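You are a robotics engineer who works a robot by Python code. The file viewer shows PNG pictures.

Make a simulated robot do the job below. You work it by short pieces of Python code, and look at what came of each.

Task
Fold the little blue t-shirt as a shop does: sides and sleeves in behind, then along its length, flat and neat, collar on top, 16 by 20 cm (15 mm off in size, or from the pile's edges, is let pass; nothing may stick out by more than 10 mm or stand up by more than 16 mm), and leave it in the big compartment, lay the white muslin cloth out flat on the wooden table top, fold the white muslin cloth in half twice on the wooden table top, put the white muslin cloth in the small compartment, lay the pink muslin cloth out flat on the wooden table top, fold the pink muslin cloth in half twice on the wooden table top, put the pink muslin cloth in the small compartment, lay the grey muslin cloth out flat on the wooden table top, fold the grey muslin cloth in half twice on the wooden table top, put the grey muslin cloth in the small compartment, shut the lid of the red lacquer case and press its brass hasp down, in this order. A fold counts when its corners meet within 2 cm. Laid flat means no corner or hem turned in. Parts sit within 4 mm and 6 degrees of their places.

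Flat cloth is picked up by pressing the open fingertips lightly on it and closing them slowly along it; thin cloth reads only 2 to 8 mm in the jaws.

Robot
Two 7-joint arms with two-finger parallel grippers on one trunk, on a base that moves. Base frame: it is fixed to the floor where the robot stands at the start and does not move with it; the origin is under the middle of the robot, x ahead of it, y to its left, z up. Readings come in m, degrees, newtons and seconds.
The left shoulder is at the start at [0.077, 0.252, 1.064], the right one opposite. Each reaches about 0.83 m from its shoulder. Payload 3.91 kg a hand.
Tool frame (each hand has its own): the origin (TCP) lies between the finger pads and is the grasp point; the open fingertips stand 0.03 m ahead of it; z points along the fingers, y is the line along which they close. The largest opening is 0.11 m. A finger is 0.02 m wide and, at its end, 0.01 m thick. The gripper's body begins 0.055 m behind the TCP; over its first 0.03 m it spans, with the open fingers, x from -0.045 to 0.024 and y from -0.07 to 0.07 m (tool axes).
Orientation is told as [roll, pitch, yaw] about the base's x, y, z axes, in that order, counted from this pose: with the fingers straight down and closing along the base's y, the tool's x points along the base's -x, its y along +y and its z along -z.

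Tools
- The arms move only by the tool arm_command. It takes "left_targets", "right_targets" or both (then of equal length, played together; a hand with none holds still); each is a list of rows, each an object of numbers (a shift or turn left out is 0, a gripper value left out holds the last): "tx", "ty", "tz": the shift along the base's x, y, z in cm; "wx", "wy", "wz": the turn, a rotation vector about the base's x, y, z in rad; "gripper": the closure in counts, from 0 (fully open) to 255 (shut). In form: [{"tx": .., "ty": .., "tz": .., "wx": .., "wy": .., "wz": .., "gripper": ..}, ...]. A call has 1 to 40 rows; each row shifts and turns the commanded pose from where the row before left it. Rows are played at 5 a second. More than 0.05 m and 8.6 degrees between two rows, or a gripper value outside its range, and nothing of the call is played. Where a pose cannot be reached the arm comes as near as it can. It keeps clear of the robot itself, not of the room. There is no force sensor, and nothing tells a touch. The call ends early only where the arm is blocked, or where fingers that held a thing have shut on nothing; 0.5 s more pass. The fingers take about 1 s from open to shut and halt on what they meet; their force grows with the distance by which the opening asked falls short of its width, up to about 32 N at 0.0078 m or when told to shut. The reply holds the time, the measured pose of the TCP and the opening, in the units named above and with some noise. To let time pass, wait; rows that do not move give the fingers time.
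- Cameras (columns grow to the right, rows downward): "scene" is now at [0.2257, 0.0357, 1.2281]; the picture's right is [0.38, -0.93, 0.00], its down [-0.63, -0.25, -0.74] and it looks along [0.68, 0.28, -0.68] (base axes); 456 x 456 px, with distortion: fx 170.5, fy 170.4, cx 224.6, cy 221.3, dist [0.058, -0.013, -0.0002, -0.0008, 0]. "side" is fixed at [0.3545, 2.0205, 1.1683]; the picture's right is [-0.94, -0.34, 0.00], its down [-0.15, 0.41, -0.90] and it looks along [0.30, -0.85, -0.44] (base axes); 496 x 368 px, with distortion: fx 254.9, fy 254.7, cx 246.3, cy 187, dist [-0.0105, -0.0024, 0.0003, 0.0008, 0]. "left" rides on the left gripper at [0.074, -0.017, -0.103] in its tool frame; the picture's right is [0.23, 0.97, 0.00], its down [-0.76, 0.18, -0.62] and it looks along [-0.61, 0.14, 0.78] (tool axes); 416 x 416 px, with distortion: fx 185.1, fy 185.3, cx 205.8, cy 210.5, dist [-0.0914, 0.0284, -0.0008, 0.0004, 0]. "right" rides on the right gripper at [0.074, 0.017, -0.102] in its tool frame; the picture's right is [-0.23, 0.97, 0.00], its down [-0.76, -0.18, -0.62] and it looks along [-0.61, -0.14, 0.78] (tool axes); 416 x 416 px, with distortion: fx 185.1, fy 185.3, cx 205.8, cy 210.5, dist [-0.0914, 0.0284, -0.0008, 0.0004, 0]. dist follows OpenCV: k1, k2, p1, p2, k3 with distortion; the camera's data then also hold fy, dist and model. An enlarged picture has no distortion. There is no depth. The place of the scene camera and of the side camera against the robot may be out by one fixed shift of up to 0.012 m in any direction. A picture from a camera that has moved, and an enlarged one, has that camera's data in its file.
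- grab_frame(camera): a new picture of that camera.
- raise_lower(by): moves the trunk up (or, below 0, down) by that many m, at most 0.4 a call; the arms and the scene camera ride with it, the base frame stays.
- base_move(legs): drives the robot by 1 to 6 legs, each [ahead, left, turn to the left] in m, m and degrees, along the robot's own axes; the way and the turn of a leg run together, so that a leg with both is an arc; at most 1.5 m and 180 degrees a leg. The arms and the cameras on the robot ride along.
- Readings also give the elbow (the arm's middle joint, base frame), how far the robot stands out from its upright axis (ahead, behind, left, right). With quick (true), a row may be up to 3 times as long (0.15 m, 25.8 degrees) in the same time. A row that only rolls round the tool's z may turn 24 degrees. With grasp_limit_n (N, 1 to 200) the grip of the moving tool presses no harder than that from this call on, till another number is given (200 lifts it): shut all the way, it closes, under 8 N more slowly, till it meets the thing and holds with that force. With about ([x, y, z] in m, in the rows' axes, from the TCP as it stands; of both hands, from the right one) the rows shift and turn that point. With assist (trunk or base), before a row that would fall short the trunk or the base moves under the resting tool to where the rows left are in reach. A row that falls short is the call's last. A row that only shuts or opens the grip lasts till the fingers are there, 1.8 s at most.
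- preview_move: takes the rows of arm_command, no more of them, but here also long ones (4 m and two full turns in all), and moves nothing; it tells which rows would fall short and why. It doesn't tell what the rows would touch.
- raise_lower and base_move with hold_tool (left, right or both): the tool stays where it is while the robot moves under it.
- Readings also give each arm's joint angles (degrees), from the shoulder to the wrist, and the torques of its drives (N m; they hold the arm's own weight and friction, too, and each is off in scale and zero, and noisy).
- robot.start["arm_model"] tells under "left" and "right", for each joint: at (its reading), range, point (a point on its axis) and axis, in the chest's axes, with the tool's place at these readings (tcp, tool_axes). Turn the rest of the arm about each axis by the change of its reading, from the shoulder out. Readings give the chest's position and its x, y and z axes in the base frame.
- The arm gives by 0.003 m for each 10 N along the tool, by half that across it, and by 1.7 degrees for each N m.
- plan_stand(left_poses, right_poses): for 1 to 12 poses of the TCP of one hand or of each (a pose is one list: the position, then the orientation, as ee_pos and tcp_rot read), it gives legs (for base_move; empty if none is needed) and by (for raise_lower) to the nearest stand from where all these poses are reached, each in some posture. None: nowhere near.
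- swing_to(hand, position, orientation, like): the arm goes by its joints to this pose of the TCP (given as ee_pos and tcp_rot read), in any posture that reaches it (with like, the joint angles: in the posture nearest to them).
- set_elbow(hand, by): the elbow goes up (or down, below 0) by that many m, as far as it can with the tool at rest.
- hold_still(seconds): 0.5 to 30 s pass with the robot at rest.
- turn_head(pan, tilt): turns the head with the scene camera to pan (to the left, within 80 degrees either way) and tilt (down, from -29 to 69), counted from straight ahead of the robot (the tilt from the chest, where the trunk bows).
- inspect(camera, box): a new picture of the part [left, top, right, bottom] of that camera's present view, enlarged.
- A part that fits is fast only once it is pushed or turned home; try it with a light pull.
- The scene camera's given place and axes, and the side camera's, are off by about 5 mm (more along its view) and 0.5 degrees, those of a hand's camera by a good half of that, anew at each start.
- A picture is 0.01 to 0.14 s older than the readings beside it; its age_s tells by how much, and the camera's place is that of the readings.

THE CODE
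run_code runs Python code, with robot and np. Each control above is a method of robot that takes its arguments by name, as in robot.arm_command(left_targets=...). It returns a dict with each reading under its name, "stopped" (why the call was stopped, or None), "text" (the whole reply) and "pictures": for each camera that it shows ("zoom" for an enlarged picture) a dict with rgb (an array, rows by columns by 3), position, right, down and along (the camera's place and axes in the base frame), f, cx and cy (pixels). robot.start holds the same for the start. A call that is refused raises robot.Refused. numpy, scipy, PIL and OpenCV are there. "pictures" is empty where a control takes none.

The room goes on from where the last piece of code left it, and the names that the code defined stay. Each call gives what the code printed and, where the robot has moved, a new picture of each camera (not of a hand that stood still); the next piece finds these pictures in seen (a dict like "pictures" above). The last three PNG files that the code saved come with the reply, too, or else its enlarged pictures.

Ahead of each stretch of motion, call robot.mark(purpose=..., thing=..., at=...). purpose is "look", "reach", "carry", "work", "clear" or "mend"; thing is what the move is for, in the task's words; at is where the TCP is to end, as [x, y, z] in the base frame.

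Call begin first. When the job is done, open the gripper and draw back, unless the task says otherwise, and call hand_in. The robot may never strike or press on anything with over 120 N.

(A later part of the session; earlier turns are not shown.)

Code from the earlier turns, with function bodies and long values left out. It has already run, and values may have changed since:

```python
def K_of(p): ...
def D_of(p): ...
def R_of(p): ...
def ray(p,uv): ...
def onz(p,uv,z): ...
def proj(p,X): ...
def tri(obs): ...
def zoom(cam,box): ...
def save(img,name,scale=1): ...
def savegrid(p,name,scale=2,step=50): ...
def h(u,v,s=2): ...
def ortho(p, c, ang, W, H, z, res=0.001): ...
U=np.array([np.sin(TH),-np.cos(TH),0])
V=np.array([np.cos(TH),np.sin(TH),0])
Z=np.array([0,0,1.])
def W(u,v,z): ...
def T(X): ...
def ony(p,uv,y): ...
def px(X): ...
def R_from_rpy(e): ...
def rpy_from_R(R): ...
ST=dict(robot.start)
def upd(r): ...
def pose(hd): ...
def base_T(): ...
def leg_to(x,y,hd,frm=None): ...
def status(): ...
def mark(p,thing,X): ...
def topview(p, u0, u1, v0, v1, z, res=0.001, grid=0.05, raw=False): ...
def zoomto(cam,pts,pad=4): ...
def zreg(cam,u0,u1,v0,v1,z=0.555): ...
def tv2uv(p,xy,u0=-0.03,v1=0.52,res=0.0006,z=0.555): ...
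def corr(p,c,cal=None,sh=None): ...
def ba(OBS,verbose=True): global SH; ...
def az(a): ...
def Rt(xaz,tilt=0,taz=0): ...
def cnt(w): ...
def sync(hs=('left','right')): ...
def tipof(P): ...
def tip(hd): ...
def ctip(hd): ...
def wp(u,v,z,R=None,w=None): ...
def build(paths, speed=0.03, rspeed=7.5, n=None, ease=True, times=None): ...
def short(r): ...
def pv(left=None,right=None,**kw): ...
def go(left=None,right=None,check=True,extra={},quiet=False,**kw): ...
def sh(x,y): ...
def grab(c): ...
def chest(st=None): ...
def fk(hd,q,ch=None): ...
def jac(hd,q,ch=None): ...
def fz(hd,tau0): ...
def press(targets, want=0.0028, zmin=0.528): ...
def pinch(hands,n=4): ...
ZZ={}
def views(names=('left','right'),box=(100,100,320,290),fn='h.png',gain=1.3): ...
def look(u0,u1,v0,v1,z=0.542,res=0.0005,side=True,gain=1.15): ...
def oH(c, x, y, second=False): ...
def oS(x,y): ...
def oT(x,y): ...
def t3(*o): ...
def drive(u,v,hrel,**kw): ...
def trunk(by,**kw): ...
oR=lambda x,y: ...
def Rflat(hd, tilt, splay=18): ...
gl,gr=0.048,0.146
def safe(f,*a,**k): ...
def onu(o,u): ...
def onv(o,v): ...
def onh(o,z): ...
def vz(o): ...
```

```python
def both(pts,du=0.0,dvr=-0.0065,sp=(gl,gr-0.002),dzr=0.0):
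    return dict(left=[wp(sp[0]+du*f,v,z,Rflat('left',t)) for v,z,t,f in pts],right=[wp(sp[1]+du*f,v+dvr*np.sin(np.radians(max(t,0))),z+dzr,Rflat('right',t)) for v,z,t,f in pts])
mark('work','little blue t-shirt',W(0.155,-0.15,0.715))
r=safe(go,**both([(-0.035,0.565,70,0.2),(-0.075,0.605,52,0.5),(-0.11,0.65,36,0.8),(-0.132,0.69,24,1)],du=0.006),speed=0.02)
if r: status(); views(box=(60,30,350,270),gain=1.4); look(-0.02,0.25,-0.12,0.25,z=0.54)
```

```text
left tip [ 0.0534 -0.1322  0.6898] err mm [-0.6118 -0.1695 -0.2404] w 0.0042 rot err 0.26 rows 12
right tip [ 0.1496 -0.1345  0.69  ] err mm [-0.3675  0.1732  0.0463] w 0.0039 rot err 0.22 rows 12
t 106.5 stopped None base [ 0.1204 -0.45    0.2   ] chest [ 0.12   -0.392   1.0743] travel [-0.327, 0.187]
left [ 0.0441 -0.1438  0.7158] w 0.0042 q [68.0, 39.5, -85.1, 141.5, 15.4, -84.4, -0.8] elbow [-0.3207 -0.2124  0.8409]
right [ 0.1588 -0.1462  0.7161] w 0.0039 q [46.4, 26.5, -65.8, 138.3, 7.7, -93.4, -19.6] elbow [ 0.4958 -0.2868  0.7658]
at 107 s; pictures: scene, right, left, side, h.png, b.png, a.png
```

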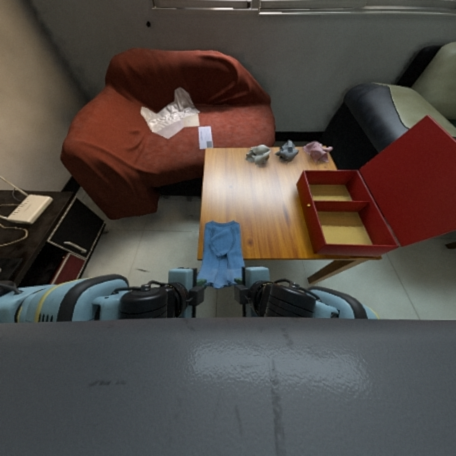

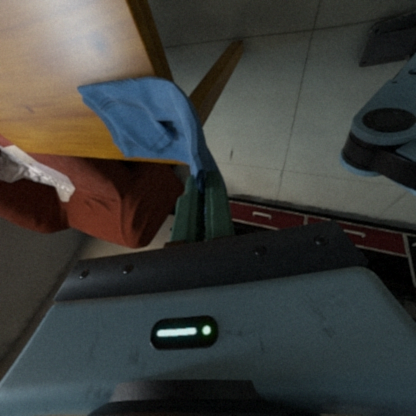

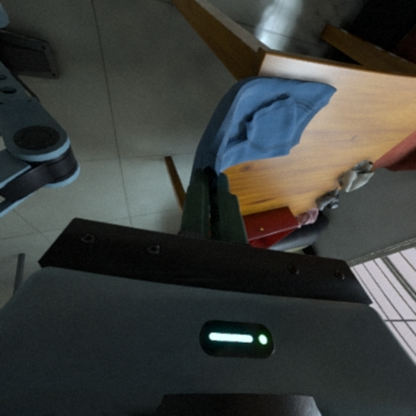

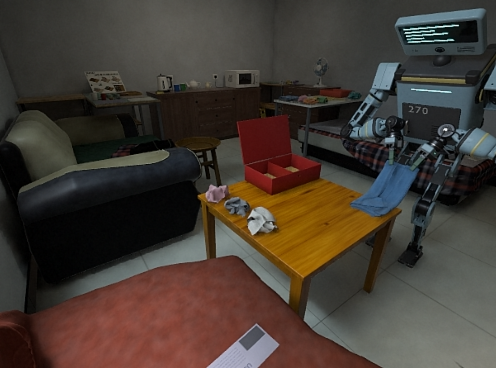

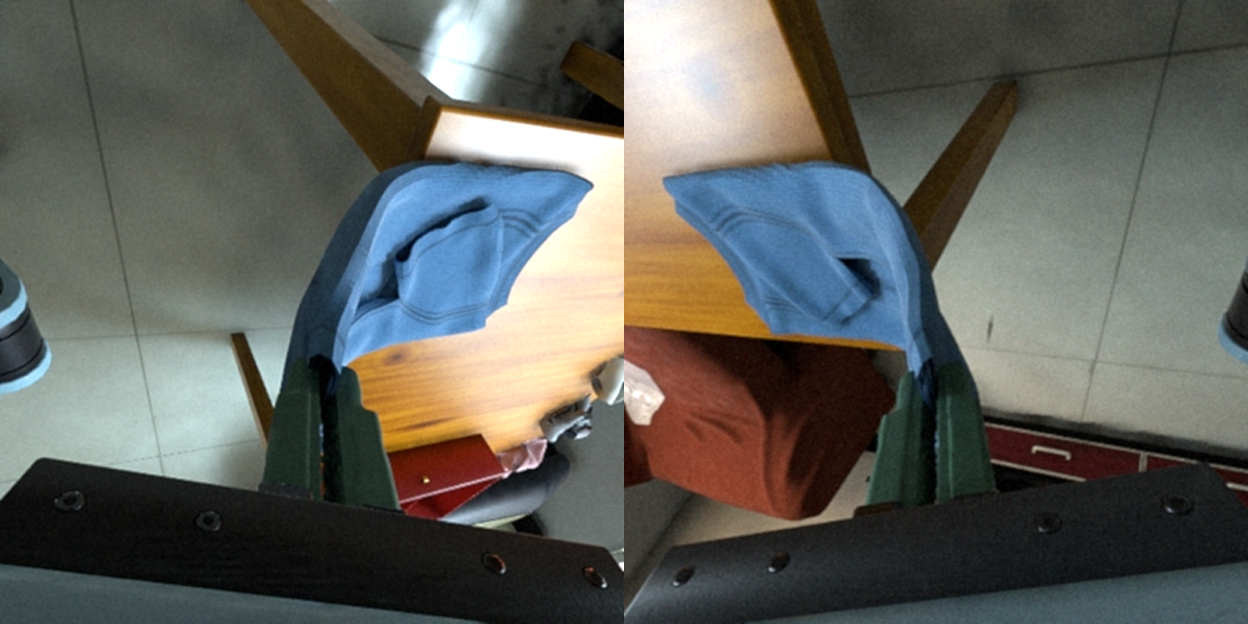

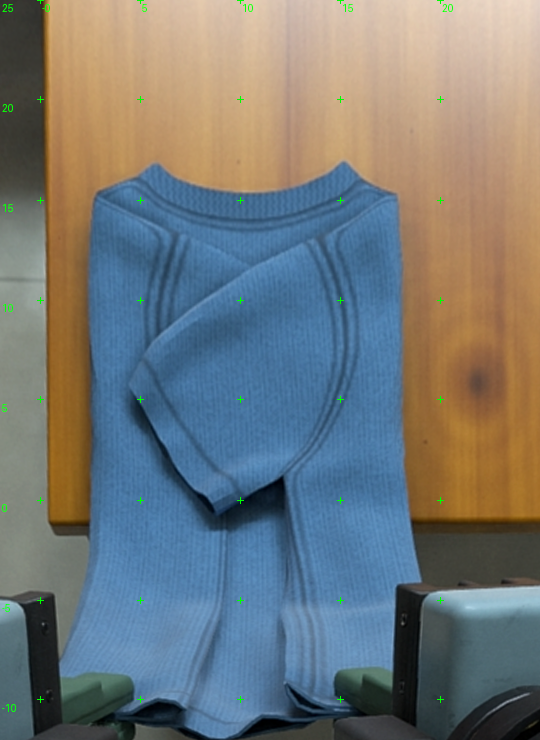

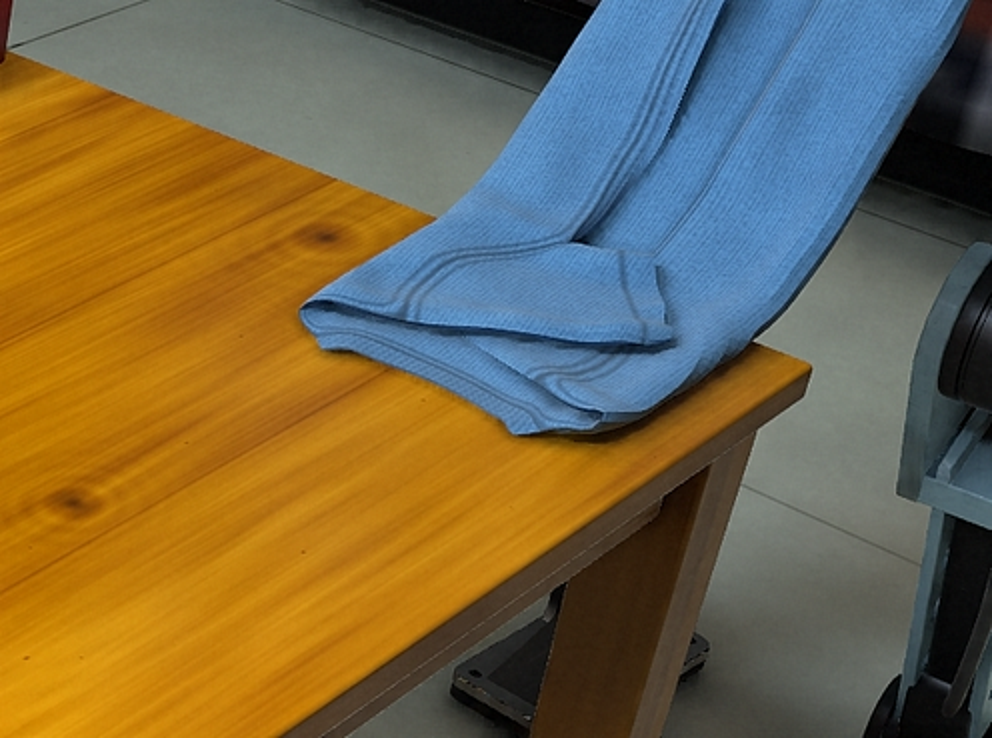

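```python
mark('work','little blue t-shirt',W(0.157,0.14,0.59))
r=safe(go,**both([(-0.13,0.707,21,1),(-0.092,0.724,14,1),(-0.035,0.724,7,1),(0.03,0.702,1,1),(0.085,0.652,-4,1)],du=0.004),speed=0.022)
if r: status(); views(box=(60,30,350,270),gain=1.4); look(-0.02,0.25,-0.1,0.25,z=0.54)
```

```text
left tip [0.0518 0.0847 0.6517] err mm [-0.1738 -0.3325 -0.3102] w 0.0042 rot err 0.35 rows 14
right tip [0.1476 0.0849 0.6521] err mm [-0.3665 -0.0763  0.1183] w 0.0039 rot err 0.36 rows 14
t 110.0 stopped None base [ 0.1204 -0.4501  0.2   ] chest [ 0.1199 -0.3922  1.0738] travel [-0.327, 0.187]
left [0.0427 0.0866 0.6802] w 0.0042 q [85.8, 23.2, -68.9, 80.2, 71.0, -77.4, -40.3] elbow [-0.2379 -0.1137  0.884 ]
right [0.1569 0.0868 0.6806] w 0.0039 q [72.6, 9.0, -44.6, 77.1, 49.3, -92.2, -46.8] elbow [ 0.4027 -0.1435  0.824 ]
at 110 s; pictures: scene, right, left, side, h.png, b.png, a.png
```

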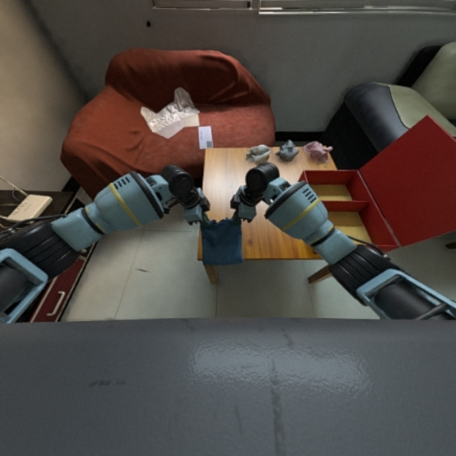

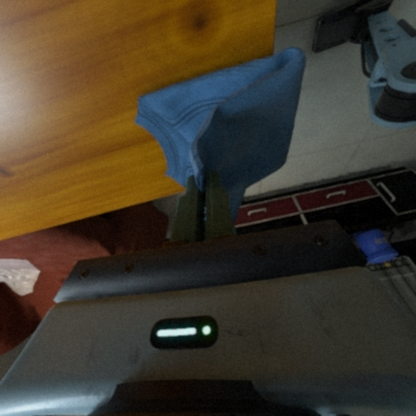

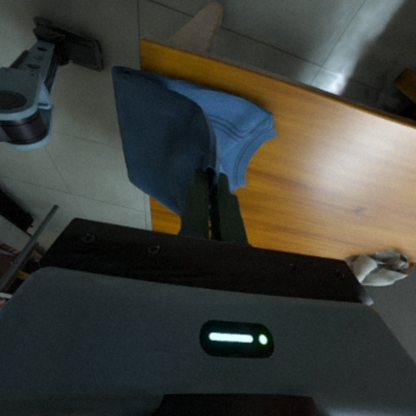

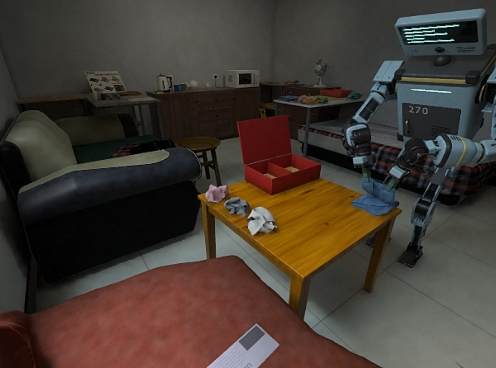

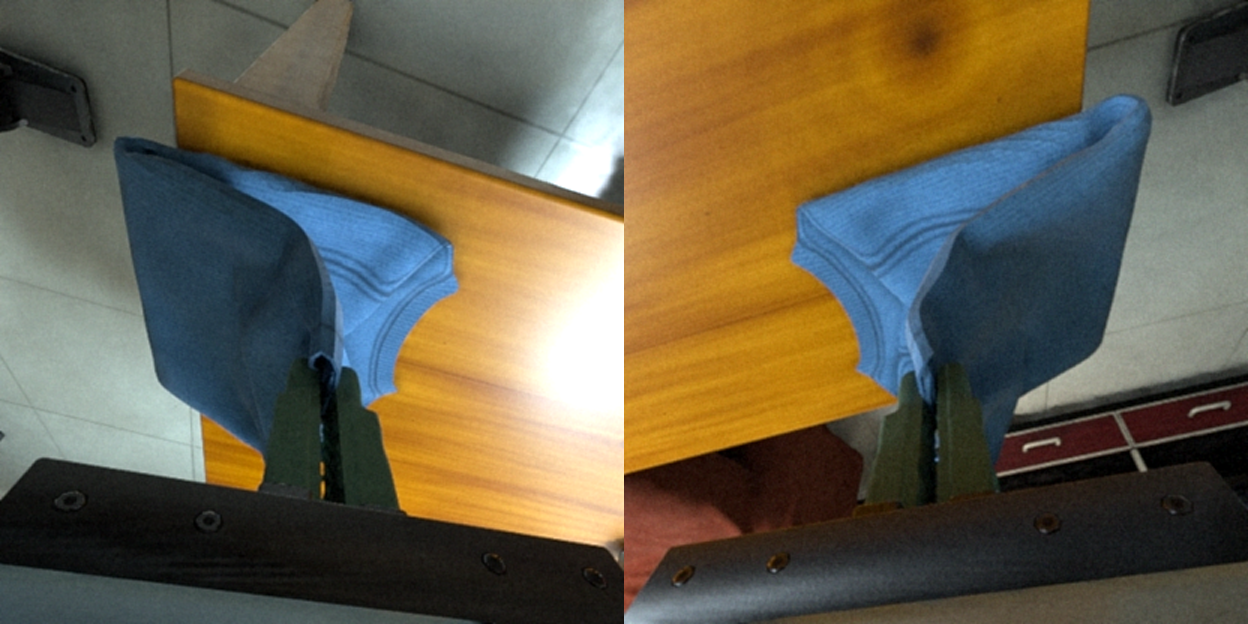

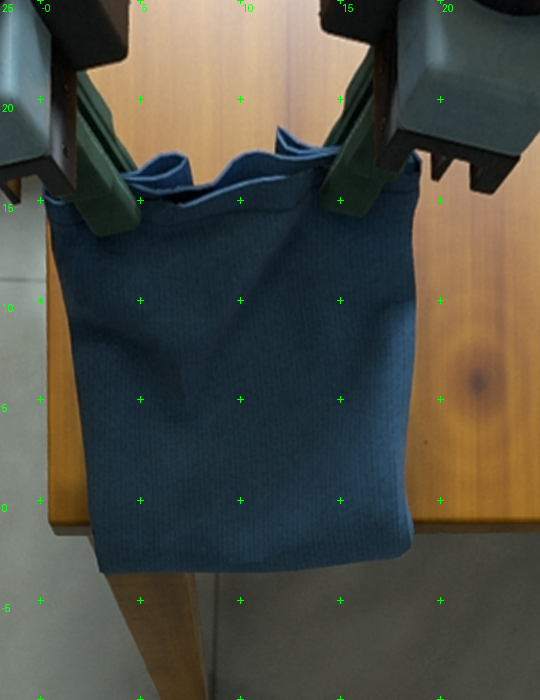

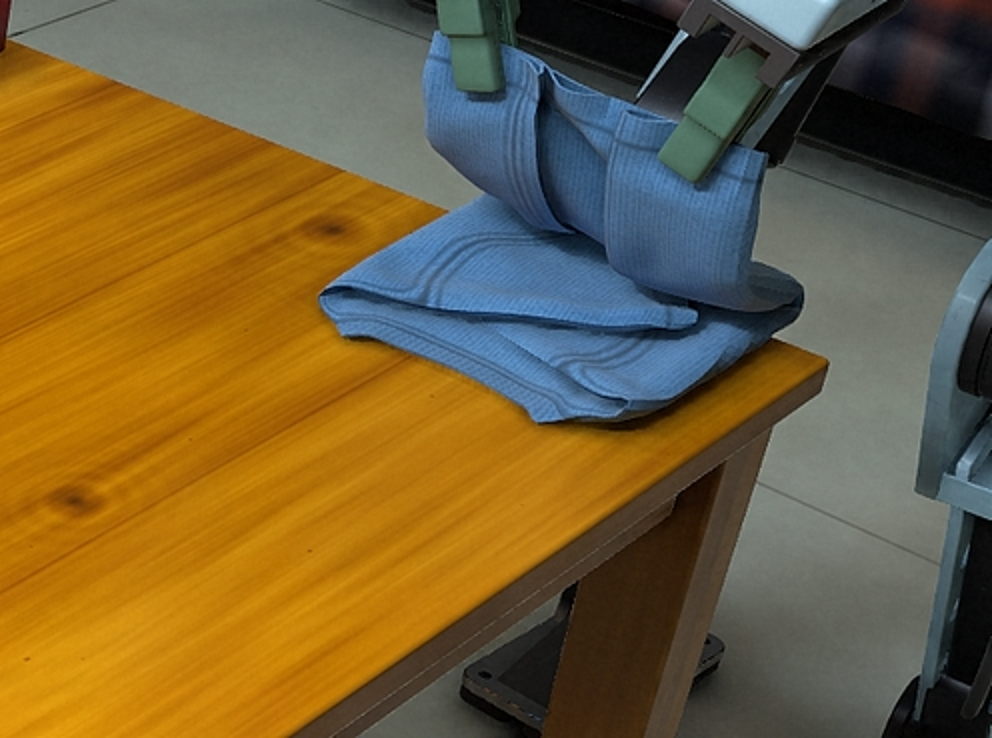

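```python
print('neckL',t3(oH('left',458,290),oH('right',859,371,True)),onh(oH('left',458,290),0.54),onh(oS(537,422),0.54))
print('neckR',t3(oH('left',397,392),oH('right',792,259,True)),onh(oH('right',792,259,True),0.538),onh(oS(346,336),0.54))
print('shL',onh(oH('left',453,246),0.545),'shR',onh(oH('right',797,209,True),0.543))
print('corner',onh(oH('left',176,80),0.537),'knot',onh(oH('right',921,42,True),0.534))
print('fold L',t3(oH('left',116,143),oT(101,572)),'fold R',t3(oH('right',1150,115,True),oT(412,553)))
print('tips',onh(oT(115,234),0.652),onh(oT(345,215),0.652))
print('hem corners',t3(oS(768,153),oT(46,200)),t3(oS(436,32),oT(420,160)))
```

```text
neckL (array([0.0596, 0.155 , 0.5358]), array([3.9, 3.9])) [0.058  0.1575 0.54  ] [0.058  0.1614 0.54  ]
neckR (array([0.1567, 0.1566, 0.5359]), array([3.2, 3.2])) [0.1582 0.1525 0.538 ] [0.1536 0.1608 0.54  ]
shL [0.0329 0.1398 0.545 ] shR [0.1833 0.1348 0.543 ]
corner [ 0.0043 -0.0098  0.537 ] knot [0.2241 0.0568 0.534 ]
fold L (array([ 0.0319, -0.0381,  0.5475]), array([0.5, 0.5])) fold R (array([ 0.1837, -0.0339,  0.5624]), array([0.2, 0.2]))
tips [0.0507 0.0693 0.652 ] [0.146  0.0771 0.652 ]
hem corners (array([0.025 , 0.0771, 0.6631]), array([1.1, 1.1])) (array([0.1762, 0.0887, 0.6711]), array([1.5, 1.5]))
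at 110 s; pictures: none, as the robot has not moved
```

```python
uL,uR=0.057,0.156
r=safe(go,left=[wp(0.055,0.118,0.612,Rflat('left',-6)),wp(uL,0.136,0.58,Rflat('left',-7)),wp(uL,0.141,0.563,Rflat('left',-7))],
          right=[wp(0.153,0.112,0.611,Rflat('right',-6)),wp(uR,0.128,0.579,Rflat('right',-7)),wp(uR,0.133,0.561,Rflat('right',-7))],speed=0.018)
if r: status(); views(box=(60,30,350,270),gain=1.4); look(-0.02,0.25,-0.1,0.25,z=0.55)
```

```text
left tip [0.0571 0.1404 0.5626] err mm [ 0.0989 -0.5657 -0.4101] w 0.0042 rot err 0.1 rows 8
right tip [0.1559 0.1337 0.5616] err mm [-0.1053  0.673   0.5518] w 0.0039 rot err 0.18 rows 8
t 112.2 stopped None base [ 0.1204 -0.45    0.2   ] chest [ 0.12   -0.3921  1.0738] travel [-0.327, 0.187]
left [0.0478 0.1439 0.5909] w 0.0042 q [87.0, 4.8, -67.2, 36.1, 74.5, -70.4, -65.8] elbow [-0.1318 -0.0958  0.8801]
right [0.1651 0.1371 0.5899] w 0.0039 q [80.6, -1.7, -44.0, 36.2, 50.7, -76.7, -66.7] elbow [ 0.3409 -0.112   0.8592]
at 112 s; pictures: scene, right, left, side, h.png, b.png, a.png
```

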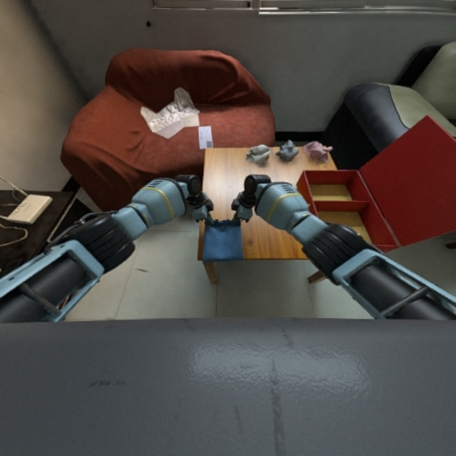

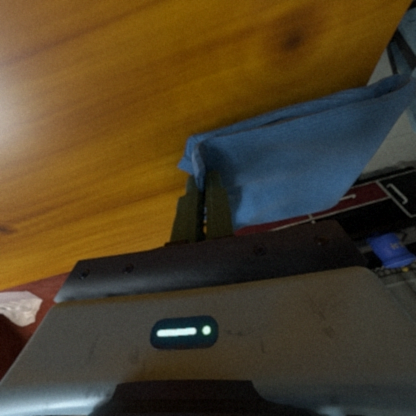

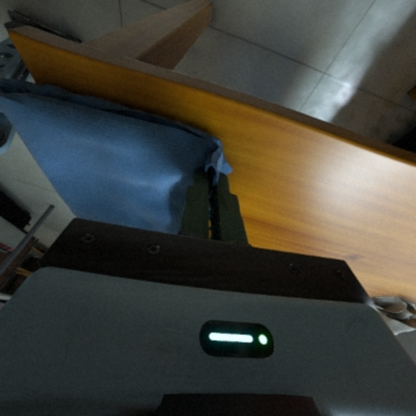

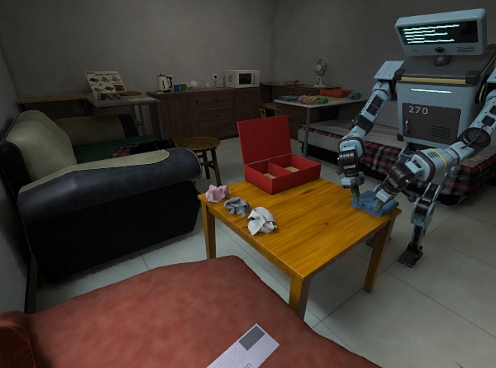

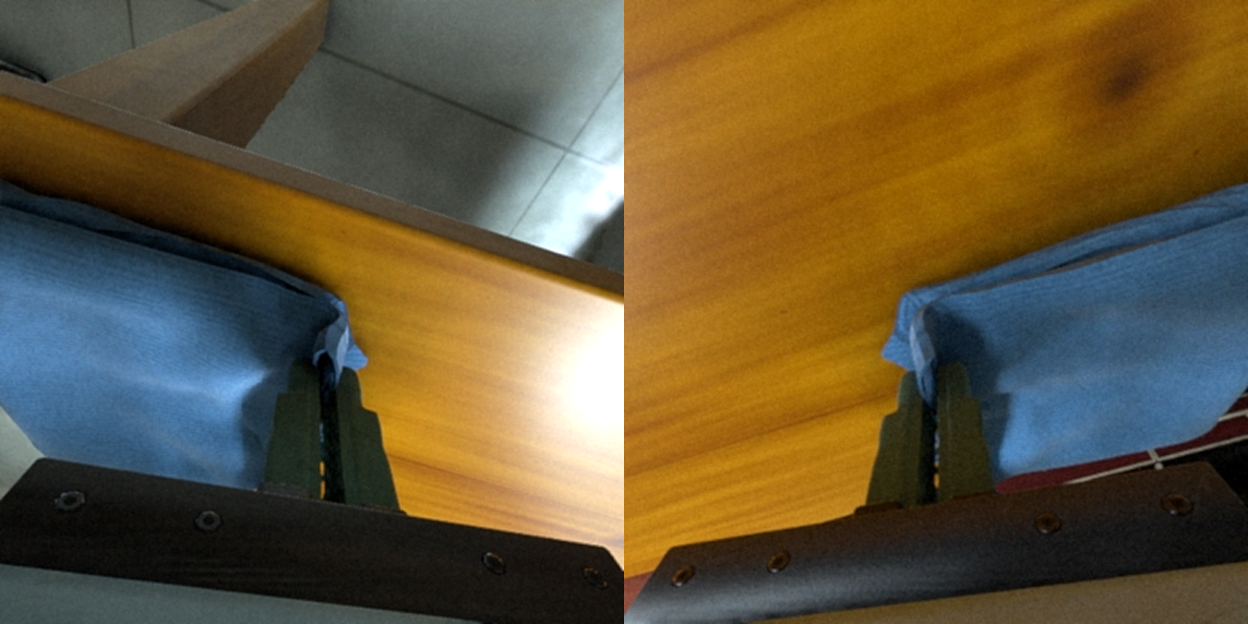

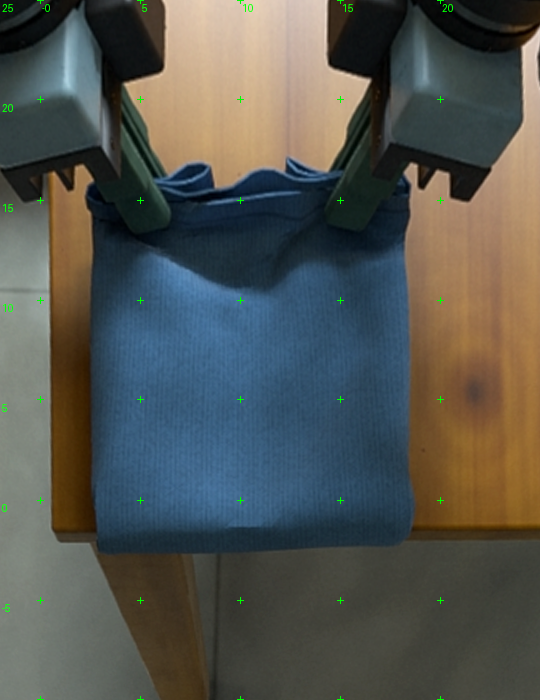

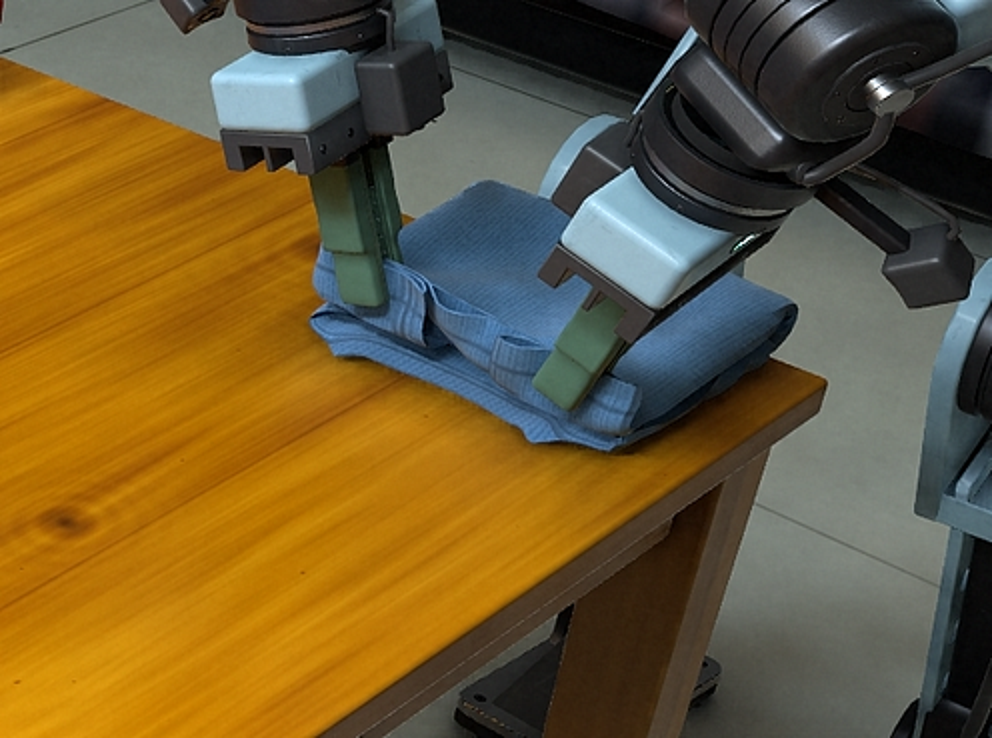

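```python
print('neckL',onh(oS(530,441),0.54),onh(oH('left',369,362),0.54),t3(oS(530,441),oH('left',369,362)))
print('neckR',onh(oS(335,356),0.54),onh(oH('right',881,353,True),0.538),t3(oS(335,356),oH('right',881,353,True)))
print('hem corners',t3(oS(640,388),oT(90,185)),t3(oS(322,250),oT(409,180)))
print('fold',t3(oS(797,308),oT(98,549)),t3(oS(487,181),oT(410,538)))
print('tips',onh(oT(150,232),0.563),onh(oT(346,229),0.563))
for c in('left','right'): print(c, T(ZZ[c]['position']))
```

```text
neckL [0.0593 0.161  0.54  ] [0.0577 0.1579 0.54  ] (array([0.06  , 0.1583, 0.5381]), array([0.5, 0.5]))
neckR [0.1547 0.1628 0.54  ] [0.16   0.1519 0.538 ] (array([0.1586, 0.153 , 0.535 ]), array([1., 1.]))
hem corners (array([0.0282, 0.1416, 0.5756]), array([0.4, 0.4])) (array([0.1817, 0.1424, 0.5787]), array([0.4, 0.4]))
fold (array([ 0.0313, -0.0262,  0.5566]), array([1.5, 1.5])) (array([ 0.1859, -0.0225,  0.5632]), array([2.5, 2.5]))
tips [0.0562 0.1265 0.563 ] [0.1522 0.1279 0.563 ]
left [-0.0528  0.1331  0.6669]
right [0.268  0.1268 0.6689]
at 112 s; pictures: none, as the robot has not moved
```

```python
mark('clear','little blue t-shirt',W(0.165,0.13,0.605))
r=safe(go,left=[wp(uL,0.137,0.563,None,0.012),wp(uL,0.137,0.574,None,0.065)],right=[wp(uR,0.129,0.561,None,0.012),wp(uR,0.129,0.572,None,0.065)],times=[1,3],n=4,ease=False)
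if r: views(box=(60,30,350,270),gain=1.4); look(-0.02,0.25,-0.1,0.25,z=0.55)
```

```text
left tip [0.0565 0.1362 0.5743] err mm [-0.5239 -0.8053  0.2676] w 0.0653 rot err 0.1 rows 4
right tip [0.1557 0.1293 0.5727] err mm [-0.2641  0.3449  0.7455] w 0.065 rot err 0.23 rows 4
at 114 s; pictures: scene, right, left, side, h.png, b.png, a.png
```

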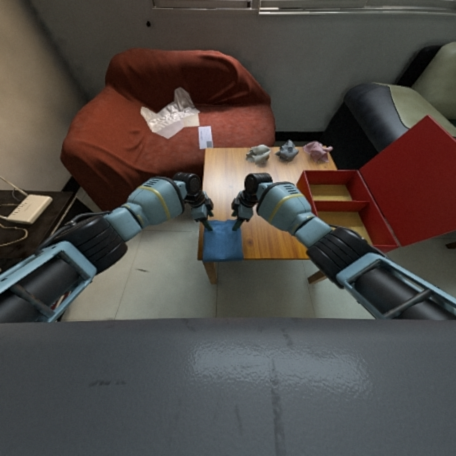

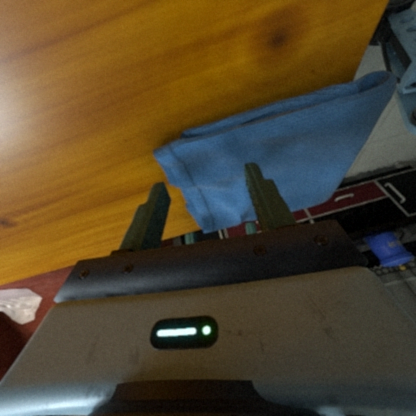

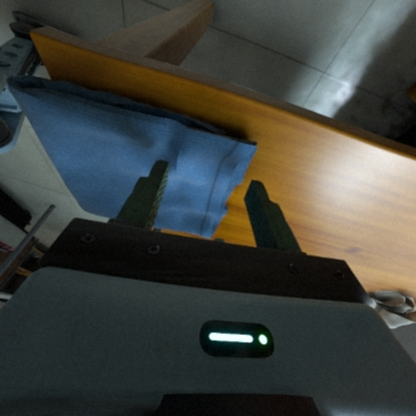

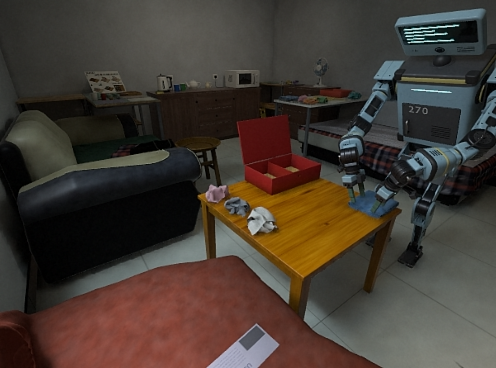

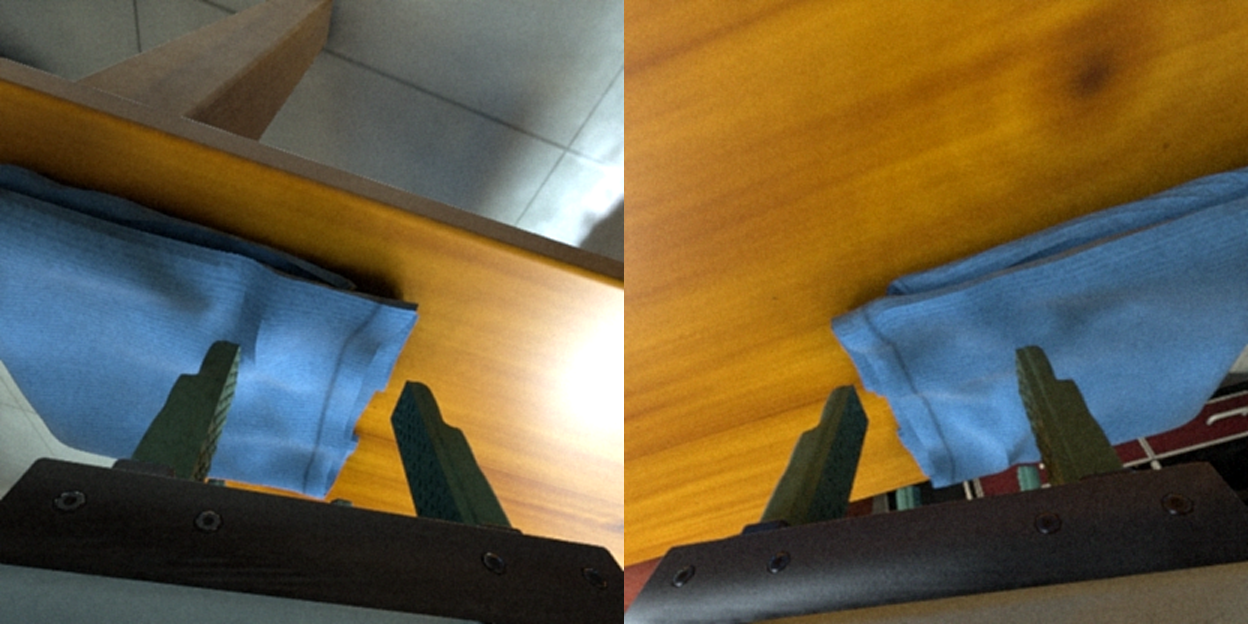

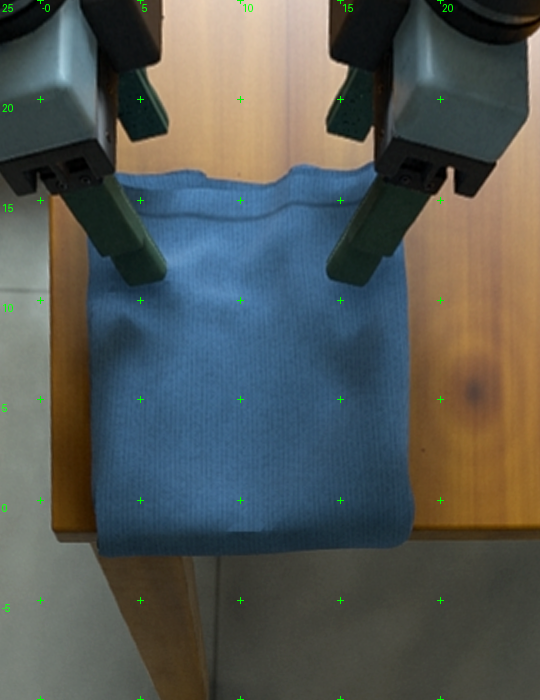

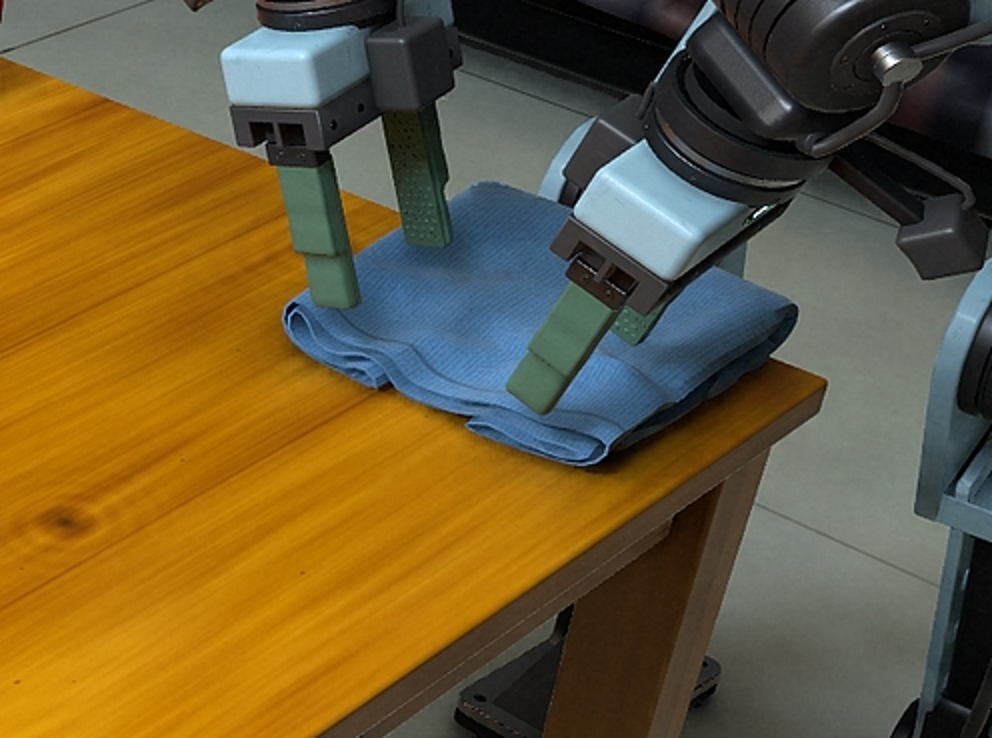

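```python
mark('work','little blue t-shirt',W(0.108,0.05,0.58))
r=safe(go,left=[wp(0.062,0.12,0.595,Rflat('left',-4,14),0.075),wp(0.09,0.08,0.598,Rflat('left',0,5),0.08),wp(0.108,0.068,0.575,Rt(180),0.08)],
          right=[wp(0.19,0.115,0.61,Rflat('right',-2,14),0.065),wp(0.32,0.0,0.67,Rt(-20),0.05),wp(0.40,-0.11,0.68,Rt(-45),0.05)],speed=0.035)
press({'left':(0.108,0.068,0.552)},want=0.0018,zmin=0.540)
c=ctip('left'); go(left=[wp(c[0],c[1]-0.016,c[2])],speed=0.01)
mark('reach','little blue t-shirt',W(0.108,-0.09,0.545))
r=safe(go,left=[wp(c[0],c[1]-0.018,0.59),wp(0.106,-0.04,0.62,Rflat('left',35,0),0.07),wp(0.108,-0.085,0.575,Rflat('left',72,0),0.07),wp(0.108,-0.072,0.543,Rflat('left',88,0),0.07)],speed=0.035)
status(); views(('left',),box=(90,70,330,270),gain=1.6); look(-0.02,0.25,-0.1,0.2,z=0.55)
```

```text
left tip [0.1077 0.0674 0.5742] err mm [-0.2542 -0.5961 -0.7998] w 0.0793 rot err 0.22 rows 13
right tip [ 0.3989 -0.1098  0.6804] err mm [-1.1235  0.1739  0.4002] w 0.0499 rot err 0.25 rows 13
left tip [0.1082 0.0678 0.5502] err mm [ 0.1967 -0.1878  0.0002] w 0.0793 rot err 0.22 rows 4
left tip [0.1078 0.0679 0.5487] err mm [-0.1655 -0.0974  0.5001] w 0.0793 rot err 0.14 rows 1
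left tip [0.1078 0.0675 0.5478] err mm [-0.1717 -0.5102  1.6002] w 0.0793 rot err 0.22 rows 1
left tip [0.1081 0.0521 0.5479] err mm [0.1432 0.0582 1.7001] w 0.079 rot err 0.14 rows 4
left tip [ 0.1084 -0.0726  0.5428] err mm [ 0.4084 -0.606  -0.2376] w 0.0705 rot err 0.41 rows 15
t 123.5 stopped None base [ 0.1204 -0.45    0.2   ] chest [ 0.1199 -0.392   1.0747] travel [-0.327, 0.187]
left [ 0.1084 -0.1026  0.5436] w 0.0705 q [56.2, 2.3, -117.3, 64.1, -55.2, -99.6, 37.6] elbow [-0.1191 -0.2527  0.754 ]
right [ 0.3998 -0.1097  0.7101] w 0.0499 q [44.9, 55.6, -36.4, 132.5, 52.1, -98.6, 9.4] elbow [ 0.6364 -0.3059  0.8719]
at 123 s; pictures: scene, right, left, side, h.png, b.png, a.png
```

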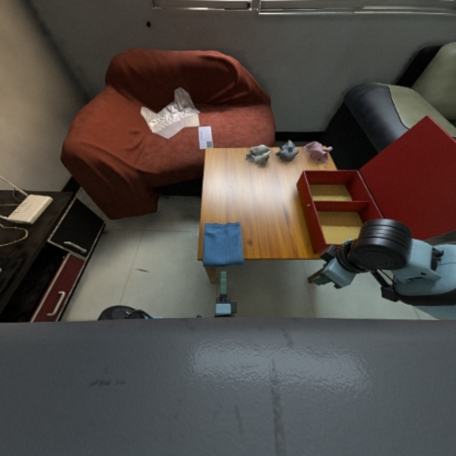

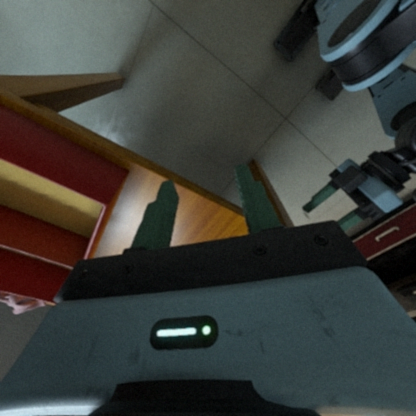

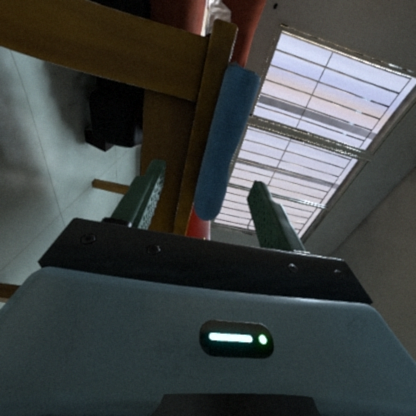

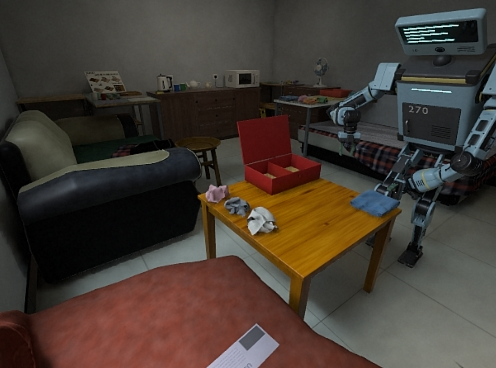

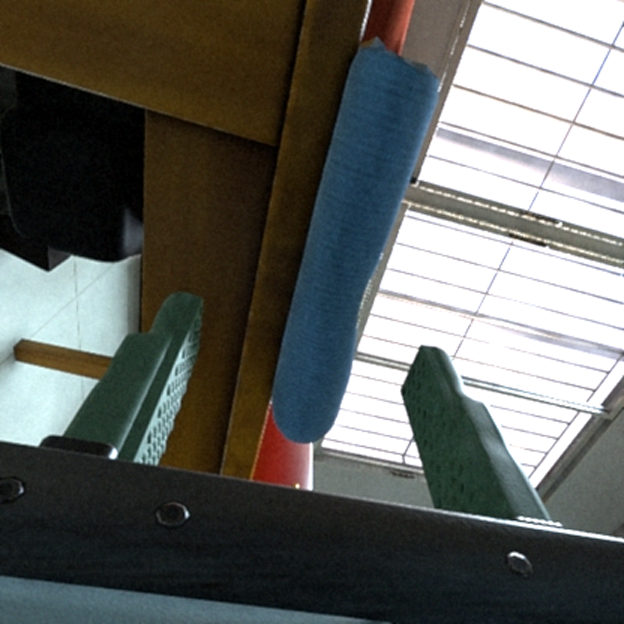

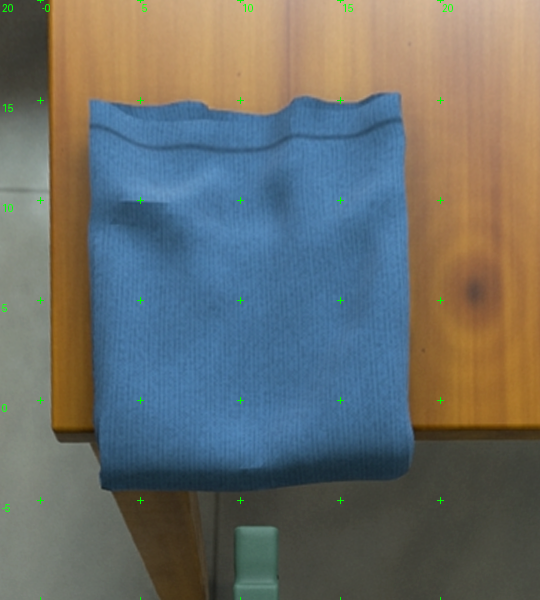

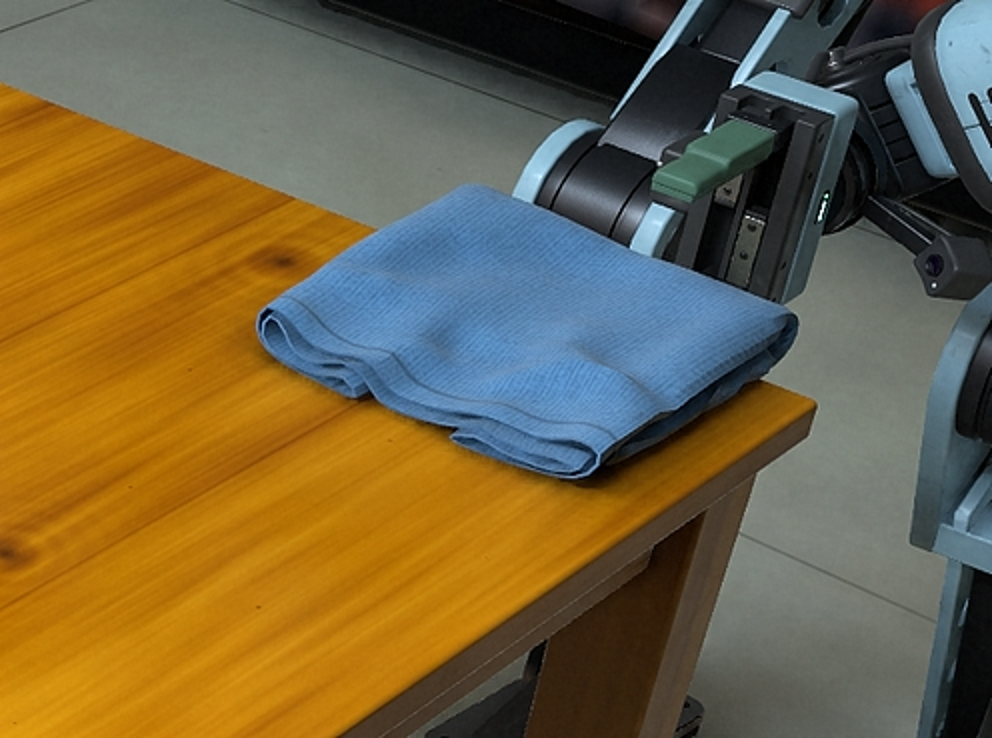

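```python
mark('reach','little blue t-shirt',W(0.107,-0.042,0.544))
r=safe(go,left=[wp(0.107,-0.012,0.543)],speed=0.02)
r=safe(go,left=[wp(0.107,-0.012,0.5435,None,0.0)],n=3,ease=False)
r=upd(robot.hold_still(seconds=0.5)); print(ST['left_width'])
views(('left',),box=(90,70,330,270),gain=1.6); look(-0.02,0.25,-0.1,0.2,z=0.55)
```

```text
left tip [ 0.1071 -0.0118  0.5429] err mm [ 0.1318  0.1607 -0.1423] w 0.0705 rot err 0.25 rows 5
left tip [ 0.1071 -0.0115  0.5435] err mm [ 0.0537  0.4703 -0.0376] w 0.0075 rot err 0.42 rows 3
0.0075
at 136 s; pictures: scene, left, side, h.png, b.png, a.png
```

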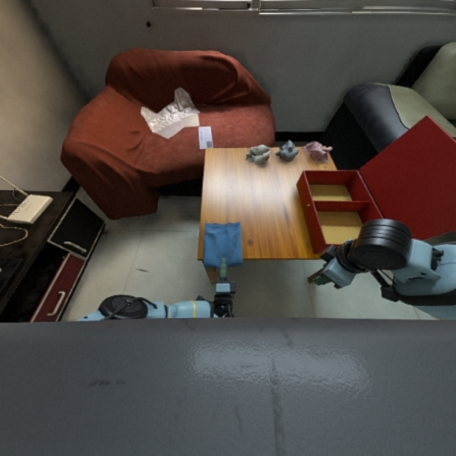

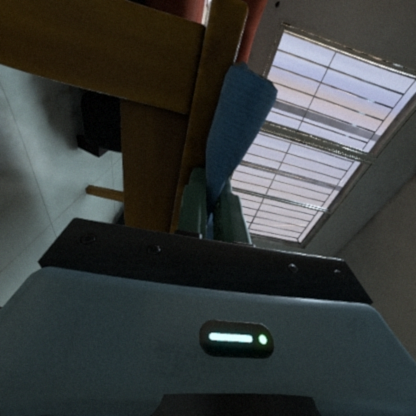

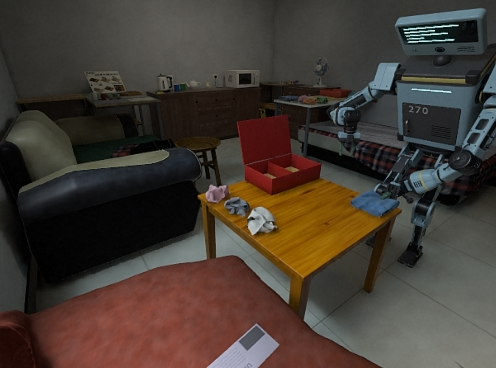

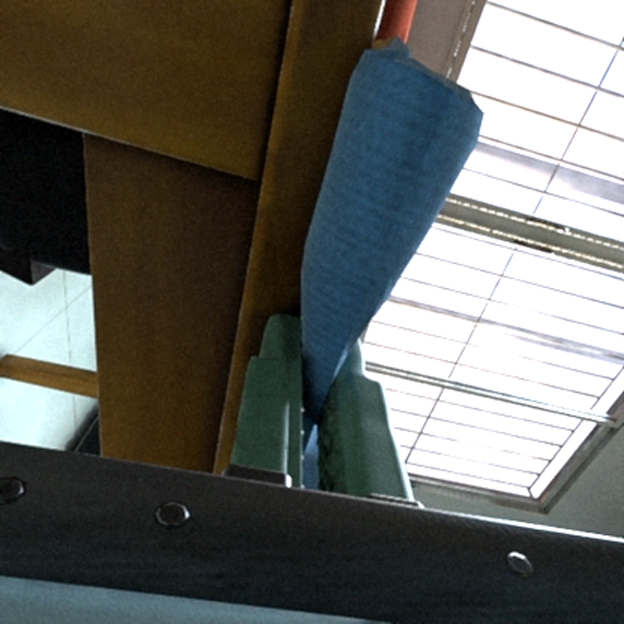

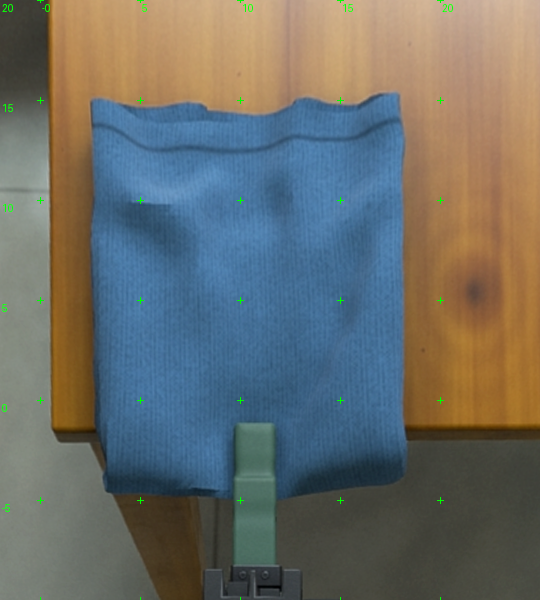

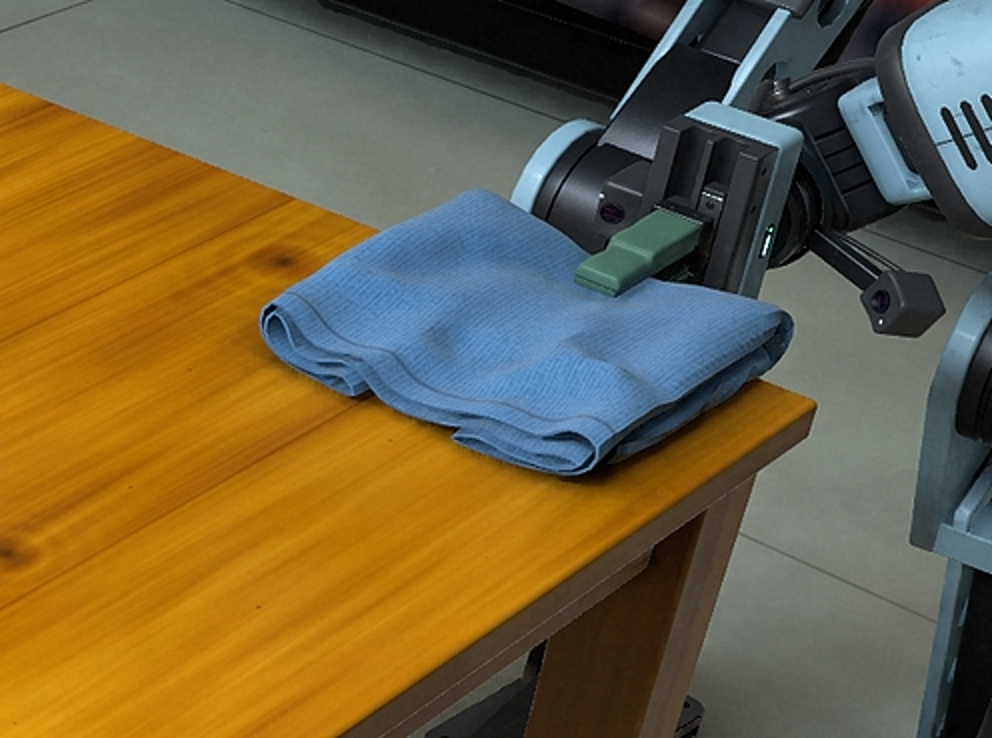

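```python
mark('carry','little blue t-shirt',W(0.08,0.05,0.87))
pts=[wp(0.107,-0.008,0.585,Rflat('left',73,0)),wp(0.107,0.008,0.635,Rflat('left',52,0)),wp(0.107,0.04,0.68,Rflat('left',28,0)),wp(0.107,0.065,0.73,Rflat('left',6,0)),wp(0.095,0.06,0.79,Rt(225)),wp(0.08,0.05,0.835,Rt(300))]
r=safe(go,left=pts,speed=0.018,rspeed=5.5)
if r:
    status(); views(('left',),box=(60,30,350,270),gain=1.4)
    save(np.clip(zoomto('side',[W(0,0.05,0.62),W(0.2,0.05,0.9),W(0,0.05,0.9),W(0.2,0.05,0.62)])['rgb']*1.4,0,255),'a.png',1.6)
    save(np.clip(zoomto('scene',[W(-0.04,0.0,0.62),W(0.2,0.1,0.88),W(-0.04,0.1,0.88),W(0.2,0.0,0.62)])['rgb']*1.4,0,255),'b.png',1.6)
```

```text
left tip [0.0797 0.0498 0.8349] err mm [-0.2758 -0.1818 -0.1   ] w 0.007 rot err 0.14 rows 39
t 144.2 stopped None base [ 0.1204 -0.45    0.2   ] chest [ 0.1197 -0.3918  1.0739] travel [-0.327, 0.187]
left [0.0798 0.0498 0.8649] w 0.007 q [109.7, 17.6, -75.7, 95.6, 78.9, -101.3, 105.3] elbow [-0.2053 -0.055   1.    ]
right [ 0.3997 -0.1097  0.7102] w 0.0499 q [45.0, 55.6, -36.3, 132.7, 52.2, -98.8, 9.5] elbow [ 0.6366 -0.306   0.871 ]
at 145 s; pictures: scene, left, side, h.png, a.png, b.png
```

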